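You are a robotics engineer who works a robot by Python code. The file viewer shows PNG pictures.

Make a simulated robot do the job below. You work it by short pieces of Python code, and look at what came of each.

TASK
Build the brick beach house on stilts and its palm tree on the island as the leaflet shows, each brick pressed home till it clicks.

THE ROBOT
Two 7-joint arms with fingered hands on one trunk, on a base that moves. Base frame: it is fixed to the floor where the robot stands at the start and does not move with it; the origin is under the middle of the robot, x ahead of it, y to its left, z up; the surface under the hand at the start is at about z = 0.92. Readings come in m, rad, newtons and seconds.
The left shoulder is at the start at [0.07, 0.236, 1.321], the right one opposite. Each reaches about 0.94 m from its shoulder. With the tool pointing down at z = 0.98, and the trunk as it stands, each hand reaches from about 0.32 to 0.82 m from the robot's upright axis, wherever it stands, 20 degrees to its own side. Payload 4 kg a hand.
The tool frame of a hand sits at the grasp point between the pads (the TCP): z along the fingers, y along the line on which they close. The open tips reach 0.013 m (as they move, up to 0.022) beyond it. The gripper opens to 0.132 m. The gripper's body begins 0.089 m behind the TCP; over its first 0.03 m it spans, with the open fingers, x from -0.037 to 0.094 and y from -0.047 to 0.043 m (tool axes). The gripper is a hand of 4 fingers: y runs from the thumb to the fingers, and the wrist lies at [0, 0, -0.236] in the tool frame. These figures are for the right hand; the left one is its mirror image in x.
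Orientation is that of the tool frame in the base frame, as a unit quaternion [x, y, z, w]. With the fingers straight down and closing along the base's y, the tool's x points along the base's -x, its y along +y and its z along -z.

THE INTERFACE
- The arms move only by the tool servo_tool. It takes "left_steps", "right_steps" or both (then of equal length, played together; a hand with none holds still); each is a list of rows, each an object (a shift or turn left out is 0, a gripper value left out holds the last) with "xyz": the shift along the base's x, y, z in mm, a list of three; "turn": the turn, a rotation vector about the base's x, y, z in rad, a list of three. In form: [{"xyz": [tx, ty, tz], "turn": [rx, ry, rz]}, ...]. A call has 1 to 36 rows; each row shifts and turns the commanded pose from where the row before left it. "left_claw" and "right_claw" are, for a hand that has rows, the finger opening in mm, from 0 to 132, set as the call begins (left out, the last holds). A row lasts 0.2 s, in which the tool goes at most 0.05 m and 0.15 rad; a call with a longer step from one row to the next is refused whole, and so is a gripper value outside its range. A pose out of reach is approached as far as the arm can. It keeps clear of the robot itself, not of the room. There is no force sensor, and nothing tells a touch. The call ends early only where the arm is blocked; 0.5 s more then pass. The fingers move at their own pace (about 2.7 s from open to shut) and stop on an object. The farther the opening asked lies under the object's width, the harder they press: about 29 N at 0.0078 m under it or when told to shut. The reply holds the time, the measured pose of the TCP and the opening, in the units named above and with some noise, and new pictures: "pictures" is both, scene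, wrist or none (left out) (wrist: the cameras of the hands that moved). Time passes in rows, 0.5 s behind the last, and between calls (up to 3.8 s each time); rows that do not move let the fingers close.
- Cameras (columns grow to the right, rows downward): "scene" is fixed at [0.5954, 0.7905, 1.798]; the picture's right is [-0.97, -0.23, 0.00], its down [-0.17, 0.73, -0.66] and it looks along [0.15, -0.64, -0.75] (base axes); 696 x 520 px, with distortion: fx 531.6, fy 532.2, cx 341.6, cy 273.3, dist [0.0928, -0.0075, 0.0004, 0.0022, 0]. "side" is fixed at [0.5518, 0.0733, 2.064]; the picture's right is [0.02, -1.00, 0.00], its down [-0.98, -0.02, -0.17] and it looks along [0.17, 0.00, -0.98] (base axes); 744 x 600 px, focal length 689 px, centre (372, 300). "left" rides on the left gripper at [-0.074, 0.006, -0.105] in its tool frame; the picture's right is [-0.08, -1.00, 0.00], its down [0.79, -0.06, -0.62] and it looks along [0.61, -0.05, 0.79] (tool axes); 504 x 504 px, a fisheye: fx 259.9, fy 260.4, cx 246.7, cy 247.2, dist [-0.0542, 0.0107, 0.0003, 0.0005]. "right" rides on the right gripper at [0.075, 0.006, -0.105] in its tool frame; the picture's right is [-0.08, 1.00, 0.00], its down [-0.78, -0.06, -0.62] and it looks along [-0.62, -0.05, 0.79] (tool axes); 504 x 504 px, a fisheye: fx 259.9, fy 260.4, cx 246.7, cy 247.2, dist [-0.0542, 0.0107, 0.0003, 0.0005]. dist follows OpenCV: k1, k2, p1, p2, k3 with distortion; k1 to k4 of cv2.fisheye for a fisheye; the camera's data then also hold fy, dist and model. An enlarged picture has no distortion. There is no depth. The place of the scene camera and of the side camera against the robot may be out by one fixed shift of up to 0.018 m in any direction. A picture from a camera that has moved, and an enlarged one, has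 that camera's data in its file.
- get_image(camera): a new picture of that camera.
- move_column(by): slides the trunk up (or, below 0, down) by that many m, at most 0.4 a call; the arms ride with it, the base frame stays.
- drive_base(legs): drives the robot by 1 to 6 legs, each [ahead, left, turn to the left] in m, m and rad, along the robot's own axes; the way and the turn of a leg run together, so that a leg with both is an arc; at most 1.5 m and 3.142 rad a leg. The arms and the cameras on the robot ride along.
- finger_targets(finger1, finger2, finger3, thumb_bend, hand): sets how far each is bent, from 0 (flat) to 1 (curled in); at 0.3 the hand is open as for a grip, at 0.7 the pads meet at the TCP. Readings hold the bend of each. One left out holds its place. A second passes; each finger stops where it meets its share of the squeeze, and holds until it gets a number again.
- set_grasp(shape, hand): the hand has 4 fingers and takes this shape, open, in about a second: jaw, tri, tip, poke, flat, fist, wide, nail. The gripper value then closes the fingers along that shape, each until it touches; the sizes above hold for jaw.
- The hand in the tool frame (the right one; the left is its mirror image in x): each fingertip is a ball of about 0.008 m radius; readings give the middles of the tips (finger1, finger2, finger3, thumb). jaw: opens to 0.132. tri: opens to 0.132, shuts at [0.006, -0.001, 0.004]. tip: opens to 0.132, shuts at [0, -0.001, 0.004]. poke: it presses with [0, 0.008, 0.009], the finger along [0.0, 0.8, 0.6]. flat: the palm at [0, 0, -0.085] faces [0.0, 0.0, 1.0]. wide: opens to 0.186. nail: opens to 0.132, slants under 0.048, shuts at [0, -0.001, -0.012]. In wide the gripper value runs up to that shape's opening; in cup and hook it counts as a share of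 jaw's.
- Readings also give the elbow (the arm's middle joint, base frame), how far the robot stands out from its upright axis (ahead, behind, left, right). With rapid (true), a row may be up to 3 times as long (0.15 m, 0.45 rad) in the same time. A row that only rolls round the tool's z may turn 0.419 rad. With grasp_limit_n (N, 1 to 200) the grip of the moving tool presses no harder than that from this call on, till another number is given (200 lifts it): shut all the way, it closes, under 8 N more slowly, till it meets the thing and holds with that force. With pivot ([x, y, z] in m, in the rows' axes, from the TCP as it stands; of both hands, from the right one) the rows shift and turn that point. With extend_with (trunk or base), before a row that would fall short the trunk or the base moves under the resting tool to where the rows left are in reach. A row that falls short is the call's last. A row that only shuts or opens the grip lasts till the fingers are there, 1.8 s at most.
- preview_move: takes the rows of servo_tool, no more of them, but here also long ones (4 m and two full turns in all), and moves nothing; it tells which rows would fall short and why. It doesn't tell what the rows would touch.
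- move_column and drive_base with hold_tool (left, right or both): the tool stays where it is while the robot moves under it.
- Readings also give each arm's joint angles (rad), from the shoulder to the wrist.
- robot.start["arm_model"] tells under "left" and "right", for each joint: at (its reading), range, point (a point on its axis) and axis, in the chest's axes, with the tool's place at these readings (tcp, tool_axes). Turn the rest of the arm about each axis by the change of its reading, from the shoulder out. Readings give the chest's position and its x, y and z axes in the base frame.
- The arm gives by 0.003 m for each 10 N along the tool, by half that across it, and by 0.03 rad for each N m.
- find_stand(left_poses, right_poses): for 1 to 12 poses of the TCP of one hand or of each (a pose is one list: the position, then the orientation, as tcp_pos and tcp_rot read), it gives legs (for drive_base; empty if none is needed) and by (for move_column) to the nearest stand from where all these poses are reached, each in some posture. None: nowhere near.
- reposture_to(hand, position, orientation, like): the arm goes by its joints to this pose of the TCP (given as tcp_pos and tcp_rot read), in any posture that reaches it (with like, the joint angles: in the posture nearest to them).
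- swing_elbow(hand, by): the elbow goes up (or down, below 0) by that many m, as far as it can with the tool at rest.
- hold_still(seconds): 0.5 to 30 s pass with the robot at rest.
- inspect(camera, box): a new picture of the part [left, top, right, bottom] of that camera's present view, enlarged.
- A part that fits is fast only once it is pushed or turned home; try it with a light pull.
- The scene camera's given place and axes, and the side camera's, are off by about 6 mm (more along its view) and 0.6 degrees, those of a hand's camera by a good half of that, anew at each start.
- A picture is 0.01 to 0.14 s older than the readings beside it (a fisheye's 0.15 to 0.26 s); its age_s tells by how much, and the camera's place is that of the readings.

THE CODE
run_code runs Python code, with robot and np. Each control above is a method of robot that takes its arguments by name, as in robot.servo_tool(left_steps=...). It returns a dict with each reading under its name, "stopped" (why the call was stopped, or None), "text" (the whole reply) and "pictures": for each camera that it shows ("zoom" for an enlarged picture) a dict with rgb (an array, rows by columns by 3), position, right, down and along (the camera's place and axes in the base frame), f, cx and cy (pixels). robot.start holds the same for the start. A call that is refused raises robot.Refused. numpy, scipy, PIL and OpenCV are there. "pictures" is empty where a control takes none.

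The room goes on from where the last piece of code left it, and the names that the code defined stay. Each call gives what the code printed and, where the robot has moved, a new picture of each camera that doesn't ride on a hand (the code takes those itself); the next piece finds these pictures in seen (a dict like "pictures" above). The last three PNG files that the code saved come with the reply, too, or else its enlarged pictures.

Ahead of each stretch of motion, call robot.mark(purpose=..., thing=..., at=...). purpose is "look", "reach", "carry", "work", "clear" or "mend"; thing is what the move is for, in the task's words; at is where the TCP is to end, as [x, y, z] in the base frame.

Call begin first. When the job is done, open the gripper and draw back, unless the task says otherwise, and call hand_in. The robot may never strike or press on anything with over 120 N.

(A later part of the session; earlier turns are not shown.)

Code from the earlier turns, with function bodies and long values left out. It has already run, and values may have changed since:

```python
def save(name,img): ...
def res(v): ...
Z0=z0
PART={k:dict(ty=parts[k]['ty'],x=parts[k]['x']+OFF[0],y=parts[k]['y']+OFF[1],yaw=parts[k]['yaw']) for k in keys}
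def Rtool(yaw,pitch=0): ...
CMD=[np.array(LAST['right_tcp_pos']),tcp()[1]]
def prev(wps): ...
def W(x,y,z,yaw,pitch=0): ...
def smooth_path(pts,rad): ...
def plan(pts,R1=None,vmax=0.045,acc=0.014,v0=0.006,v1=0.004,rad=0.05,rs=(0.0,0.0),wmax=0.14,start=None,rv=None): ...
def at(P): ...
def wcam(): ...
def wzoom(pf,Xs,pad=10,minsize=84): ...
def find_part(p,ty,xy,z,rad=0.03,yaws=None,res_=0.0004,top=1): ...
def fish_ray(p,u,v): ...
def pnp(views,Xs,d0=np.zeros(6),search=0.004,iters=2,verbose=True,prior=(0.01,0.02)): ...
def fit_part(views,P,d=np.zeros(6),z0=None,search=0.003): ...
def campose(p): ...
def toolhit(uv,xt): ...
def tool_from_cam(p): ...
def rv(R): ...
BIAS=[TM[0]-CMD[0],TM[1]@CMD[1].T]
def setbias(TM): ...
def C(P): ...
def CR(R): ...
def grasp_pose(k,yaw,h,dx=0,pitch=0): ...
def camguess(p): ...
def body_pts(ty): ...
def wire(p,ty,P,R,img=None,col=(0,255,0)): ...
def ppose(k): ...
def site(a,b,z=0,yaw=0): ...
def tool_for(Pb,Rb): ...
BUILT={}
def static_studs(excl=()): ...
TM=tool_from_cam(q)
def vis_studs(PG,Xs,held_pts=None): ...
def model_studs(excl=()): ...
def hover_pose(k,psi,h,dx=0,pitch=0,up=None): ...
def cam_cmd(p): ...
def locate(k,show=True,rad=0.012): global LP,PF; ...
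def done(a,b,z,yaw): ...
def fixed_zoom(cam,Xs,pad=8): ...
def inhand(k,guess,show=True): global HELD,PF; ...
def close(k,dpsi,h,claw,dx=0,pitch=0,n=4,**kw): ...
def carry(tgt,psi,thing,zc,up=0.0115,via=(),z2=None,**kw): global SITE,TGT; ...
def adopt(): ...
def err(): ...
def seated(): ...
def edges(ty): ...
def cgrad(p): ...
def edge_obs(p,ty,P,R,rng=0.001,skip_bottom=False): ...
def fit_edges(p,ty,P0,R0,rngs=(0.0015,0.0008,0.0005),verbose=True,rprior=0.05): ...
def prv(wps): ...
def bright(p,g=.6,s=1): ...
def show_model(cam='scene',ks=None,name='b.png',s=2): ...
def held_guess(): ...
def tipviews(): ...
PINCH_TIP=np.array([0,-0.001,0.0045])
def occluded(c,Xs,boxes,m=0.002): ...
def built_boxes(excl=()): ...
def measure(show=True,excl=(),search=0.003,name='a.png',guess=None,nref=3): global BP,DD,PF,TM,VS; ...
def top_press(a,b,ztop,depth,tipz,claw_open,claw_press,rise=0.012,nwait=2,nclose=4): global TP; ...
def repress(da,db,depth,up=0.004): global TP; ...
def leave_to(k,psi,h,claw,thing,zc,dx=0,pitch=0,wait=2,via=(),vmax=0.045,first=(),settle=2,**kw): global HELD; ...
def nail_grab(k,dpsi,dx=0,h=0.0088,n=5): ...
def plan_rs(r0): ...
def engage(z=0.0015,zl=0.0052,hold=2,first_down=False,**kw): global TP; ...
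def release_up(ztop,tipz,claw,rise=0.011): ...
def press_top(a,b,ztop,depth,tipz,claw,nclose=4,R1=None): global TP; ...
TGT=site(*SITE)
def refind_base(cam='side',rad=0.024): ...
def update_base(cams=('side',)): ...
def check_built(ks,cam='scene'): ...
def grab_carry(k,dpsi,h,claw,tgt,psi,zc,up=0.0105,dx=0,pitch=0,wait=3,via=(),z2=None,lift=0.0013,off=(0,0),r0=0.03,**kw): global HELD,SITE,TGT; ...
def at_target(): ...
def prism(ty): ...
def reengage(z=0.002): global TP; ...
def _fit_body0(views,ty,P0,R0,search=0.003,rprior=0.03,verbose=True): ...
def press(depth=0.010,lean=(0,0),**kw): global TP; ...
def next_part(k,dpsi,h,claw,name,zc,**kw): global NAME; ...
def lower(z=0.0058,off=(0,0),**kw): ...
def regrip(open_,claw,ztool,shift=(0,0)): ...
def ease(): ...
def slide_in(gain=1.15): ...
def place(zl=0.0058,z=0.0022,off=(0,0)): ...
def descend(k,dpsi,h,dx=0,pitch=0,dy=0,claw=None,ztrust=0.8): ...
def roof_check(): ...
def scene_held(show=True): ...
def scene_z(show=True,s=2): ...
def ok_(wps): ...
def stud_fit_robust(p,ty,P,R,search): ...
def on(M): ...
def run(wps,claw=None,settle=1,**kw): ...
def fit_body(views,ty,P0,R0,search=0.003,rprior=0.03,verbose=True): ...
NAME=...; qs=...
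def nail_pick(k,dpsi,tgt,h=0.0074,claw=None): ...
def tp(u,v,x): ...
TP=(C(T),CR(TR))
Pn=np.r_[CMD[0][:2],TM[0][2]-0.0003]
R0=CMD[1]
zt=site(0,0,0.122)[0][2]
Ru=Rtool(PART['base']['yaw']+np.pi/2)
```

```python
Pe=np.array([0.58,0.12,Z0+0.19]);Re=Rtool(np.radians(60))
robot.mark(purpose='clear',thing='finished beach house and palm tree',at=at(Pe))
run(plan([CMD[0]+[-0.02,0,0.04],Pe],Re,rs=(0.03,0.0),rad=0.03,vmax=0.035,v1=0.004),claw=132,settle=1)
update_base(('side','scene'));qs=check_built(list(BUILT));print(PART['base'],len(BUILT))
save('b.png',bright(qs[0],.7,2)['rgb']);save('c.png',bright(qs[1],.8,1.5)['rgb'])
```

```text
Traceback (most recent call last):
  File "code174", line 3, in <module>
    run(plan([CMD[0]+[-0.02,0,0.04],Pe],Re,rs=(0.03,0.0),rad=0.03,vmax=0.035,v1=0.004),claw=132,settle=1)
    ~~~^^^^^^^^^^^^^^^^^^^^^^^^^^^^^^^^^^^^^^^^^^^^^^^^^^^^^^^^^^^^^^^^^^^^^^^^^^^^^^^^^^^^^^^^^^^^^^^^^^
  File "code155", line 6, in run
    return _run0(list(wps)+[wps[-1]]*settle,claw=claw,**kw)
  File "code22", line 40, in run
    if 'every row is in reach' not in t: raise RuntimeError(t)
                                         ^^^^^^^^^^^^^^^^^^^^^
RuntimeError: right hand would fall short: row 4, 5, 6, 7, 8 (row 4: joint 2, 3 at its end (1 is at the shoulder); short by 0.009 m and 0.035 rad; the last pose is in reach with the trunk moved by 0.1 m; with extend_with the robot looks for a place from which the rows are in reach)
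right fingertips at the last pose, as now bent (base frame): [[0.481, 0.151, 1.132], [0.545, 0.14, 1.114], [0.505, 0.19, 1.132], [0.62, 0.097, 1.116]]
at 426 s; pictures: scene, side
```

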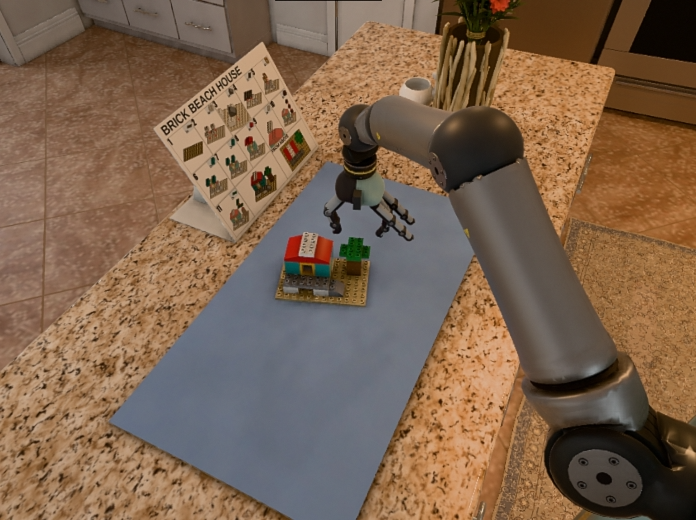

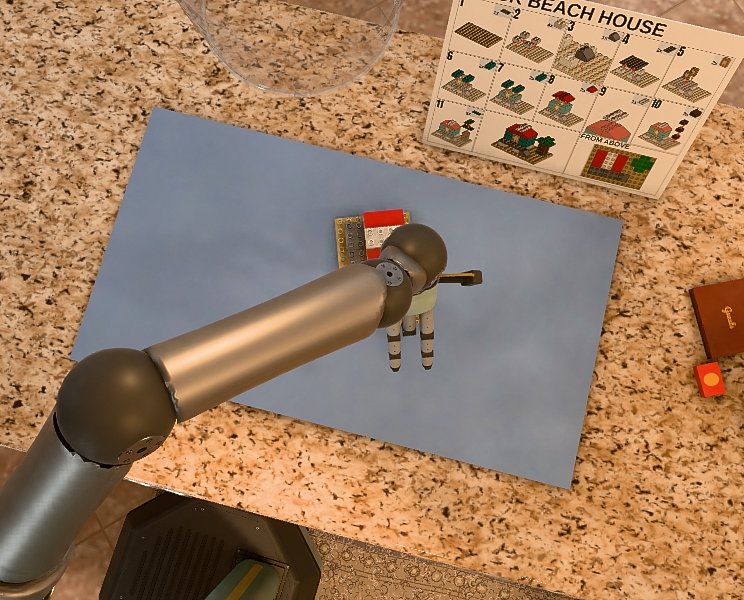

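```python
for Pe,y in [((0.60,0.02,0.13),90),((0.60,0.12,0.13),90),((0.64,0.2,0.135),90),((0.70,0.30,0.14),90),((0.72,0.45,0.14),90),((0.75,0.55,0.14),90)]:
    Pe=np.array(Pe)+[0,0,Z0];print(Pe,ok_(plan([Pe],Rtool(np.radians(y)),vmax=0.035)))
```

```text
[0.6    0.02   1.0589] short by 0.018 m and 0.017 rad (row 4: joint 2, 3 at its end (1 is at t
[0.6    0.12   1.0589] OK
[0.64   0.2    1.0639] OK
[0.7    0.3    1.0689] OK
[0.72   0.45   1.0689] short by 0.02 m and 0.0 rad; a (row 12: joint 2, 5 at its end (1 is at 
[0.75   0.55   1.0689] short by 0.013 m and 0.0 rad;  (row 12: joint 2, 5 at its end (1 is at
at 426 s; pictures: scene, side
```

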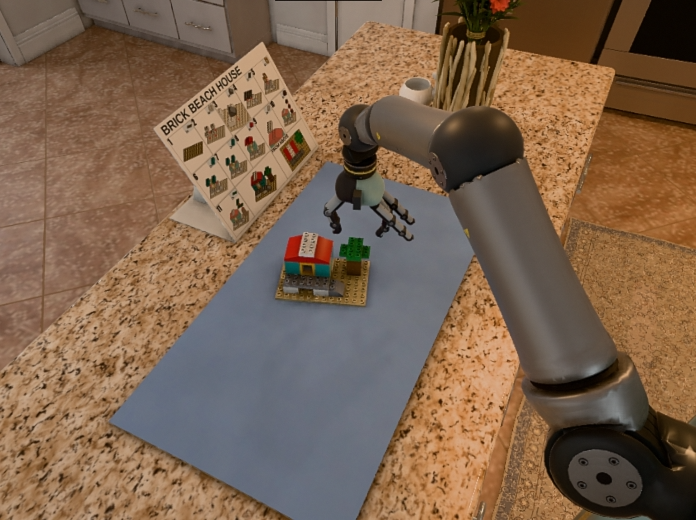

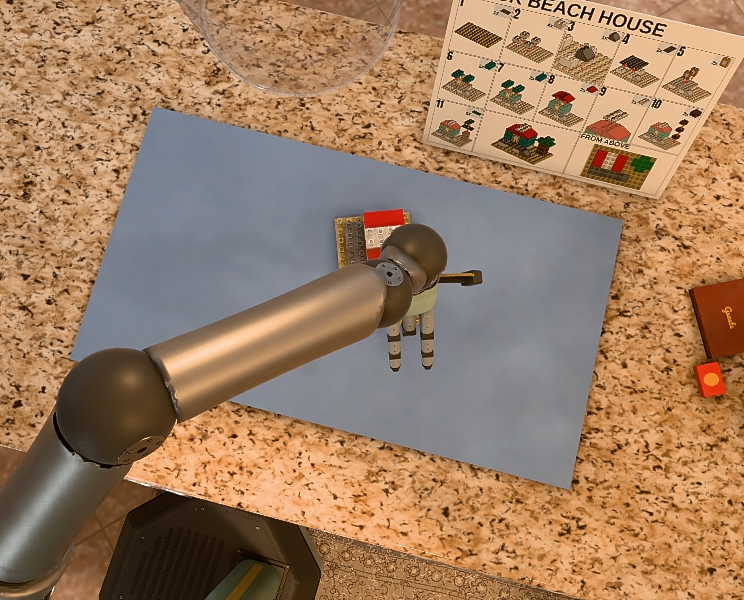

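```python
Pe=np.array([0.60,0.12,Z0+0.13])
robot.mark(purpose='clear',thing='finished beach house and palm tree',at=at(Pe))
run(plan([Pe],Rtool(np.radians(90)),vmax=0.035),claw=132,settle=2)
update_base(('side','scene'));qs=check_built(list(BUILT));print(PART['base'],len(BUILT))
save('b.png',bright(qs[0],.7,2)['rgb']);save('c.png',bright(qs[1],.8,1)['rgb'])
```

```text
t=427.7 rows 9   meas-cmd mm [ 4.7 -0.3  0.7] deg [-0.41  0.57 -0.32] w 0.132 tips [0.0009, 0.0744, 0.0051] [-0.0005, -0.0761, 0.0042]
base n 128 moved mm [ 0.04 -0.09] deg 0.05 rms 0.22
W2 not seen in both
W1 not seen in both
W4 not seen in both
W3 not seen in both
S n 2 dz min/max -0.01 0.02 mean [-0.04  0.01  0.01]
D1 n 6 dz min/max -0.05 0.04 mean [-0.02  0.05 -0.01]
D2 n 6 dz min/max -0.07 0.06 mean [-0.07  0.05  0.01]
Y2 not seen in both
Y1 not seen in both
T4 not seen in both
T2 not seen in both
T3 not seen in both
T1 not seen in both
R2 not seen in both
R1 not seen in both
WP n 8 dz min/max -0.08 0.09 mean [-0.09 -0.01  0.03]
B3 not seen in both
B2 not seen in both
B1 not seen in both
G2 n 4 dz min/max 0.02 0.07 mean [-0.01 -0.09  0.05]
G1 n 8 dz min/max -0.03 0.1 mean [ 0.07 -0.11  0.04]
{'ty': 'base', 'x': np.float64(0.7926053900714708), 'y': np.float64(0.0680475075470062), 'yaw': np.float64(0.11562588385332331)} 21
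at 428 s; pictures: scene, side, b.png, c.png
```

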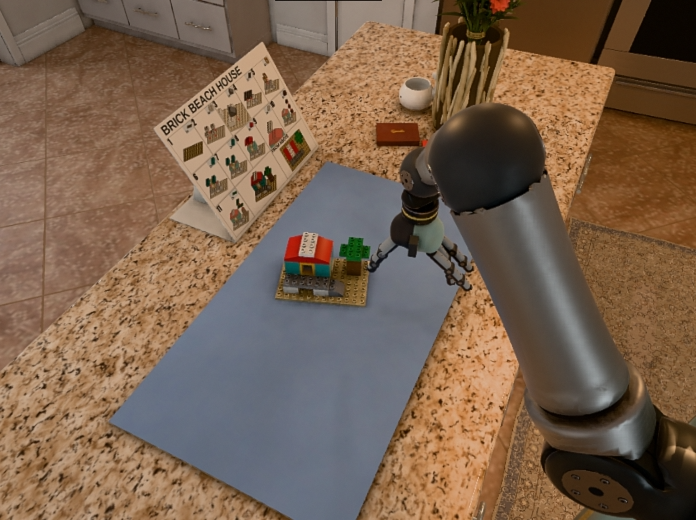

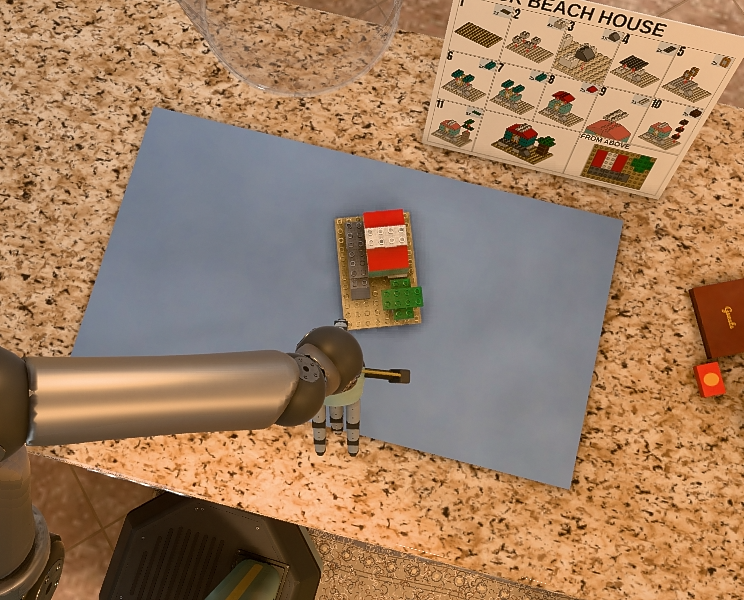

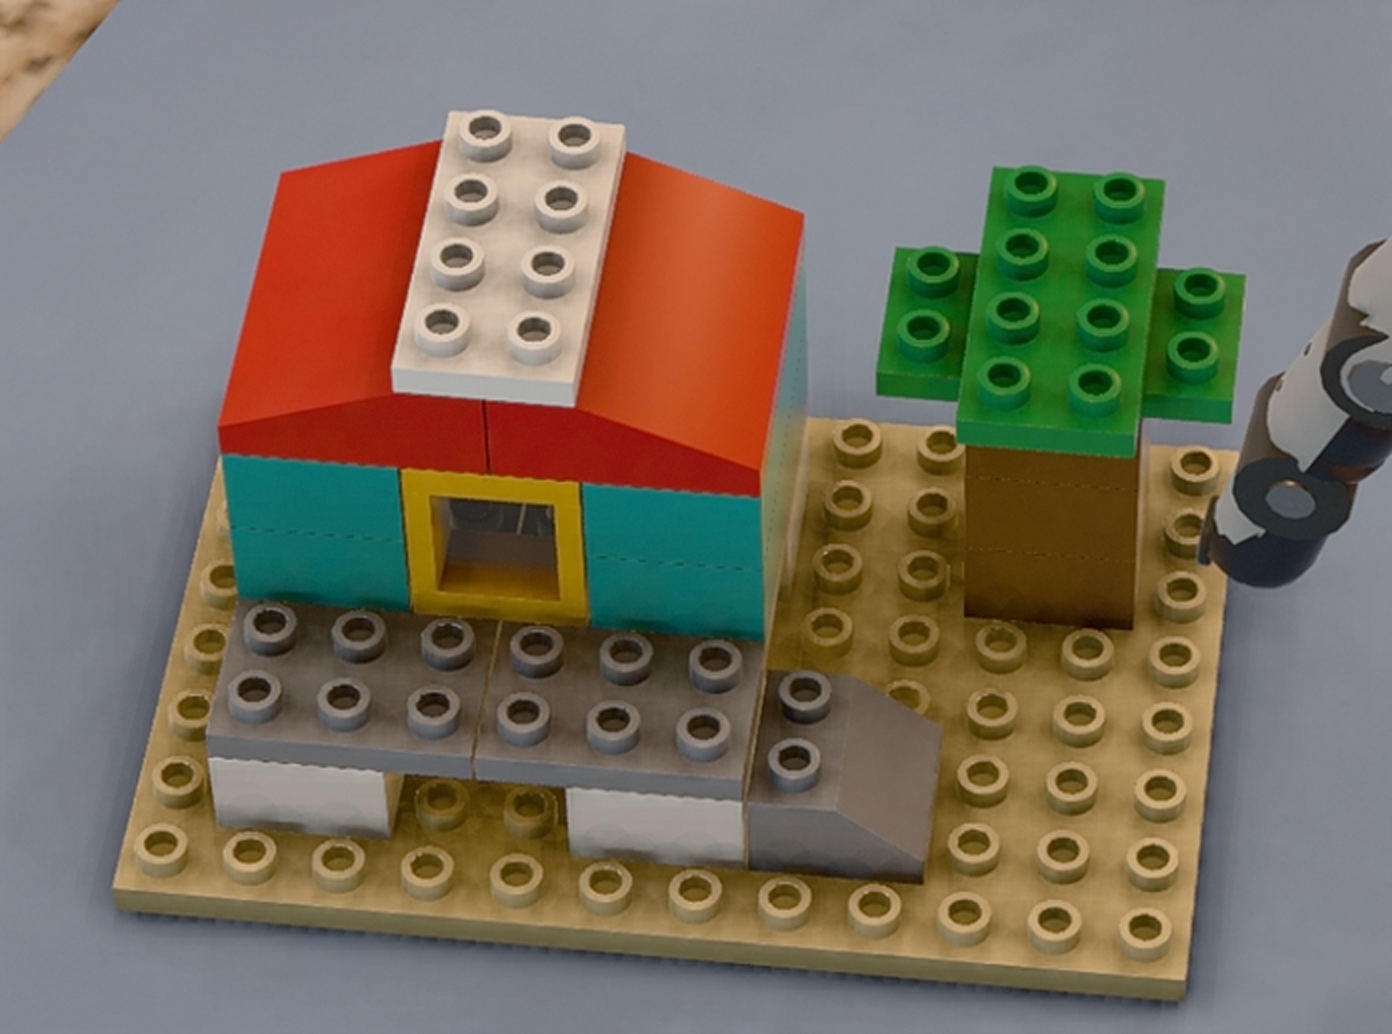

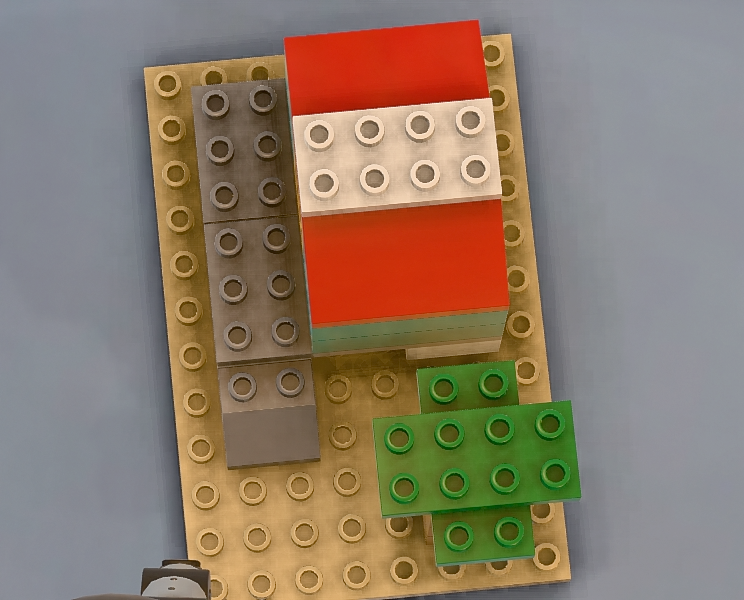

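```python
a=robot.start['pictures'];now={c:robot.get_image(camera=c)['pictures'][c]['rgb'] for c in('scene','side')}
save('b.png',np.hstack([a['scene']['rgb'],now['scene']]));save('c.png',np.hstack([a['side']['rgb'],now['side']]))
print('island moved mm',np.hypot(PART['base']['x']-0.8234,PART['base']['y']-0.0707)*1000)
```

```text
island moved mm 30.908634988680102
at 428 s; pictures: b.png, c.png
```

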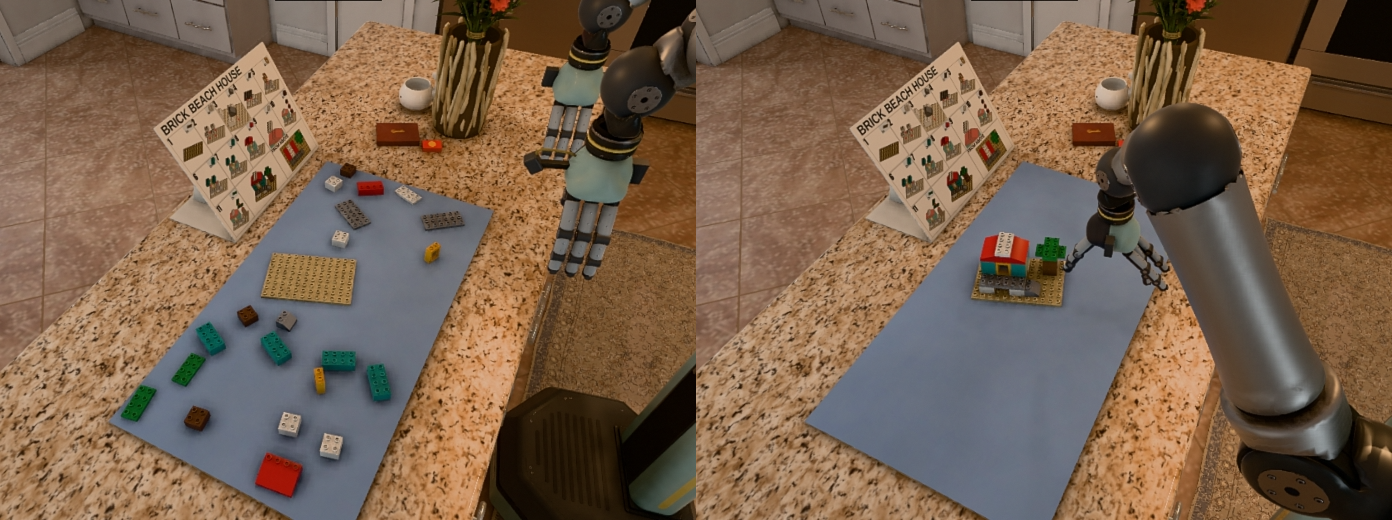

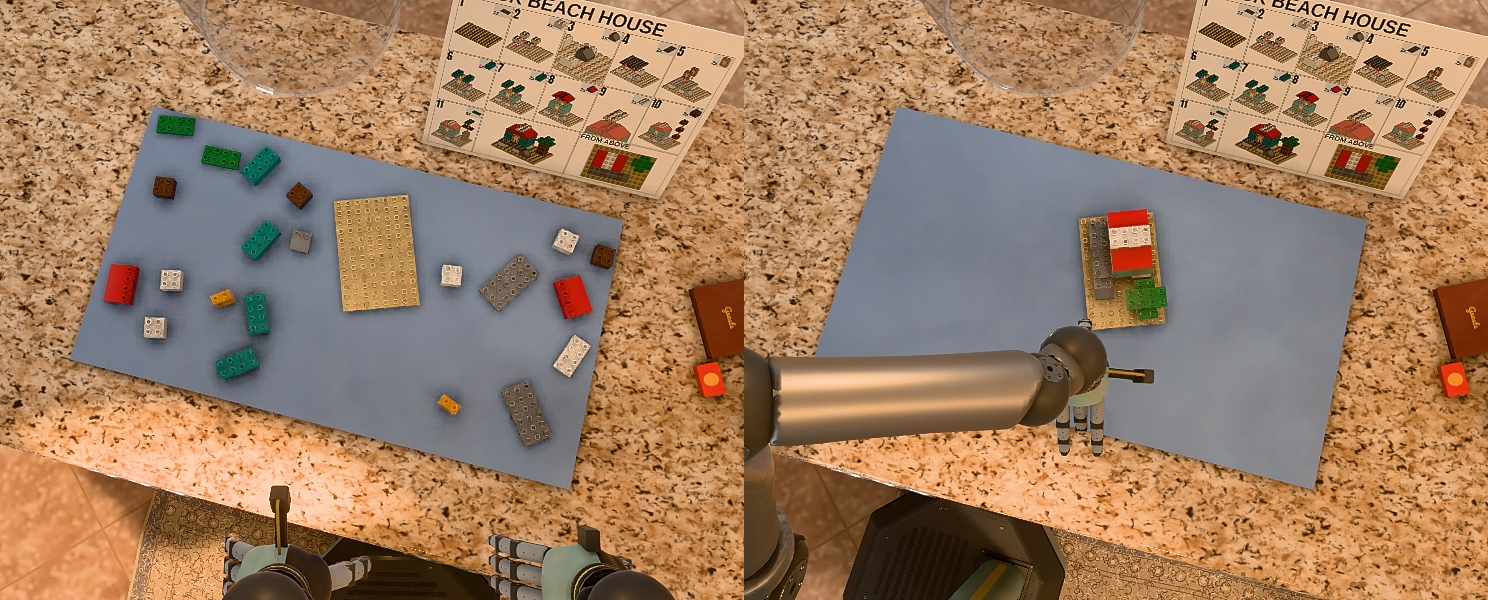

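Request:
hand_in()

```text
Handed in.
```

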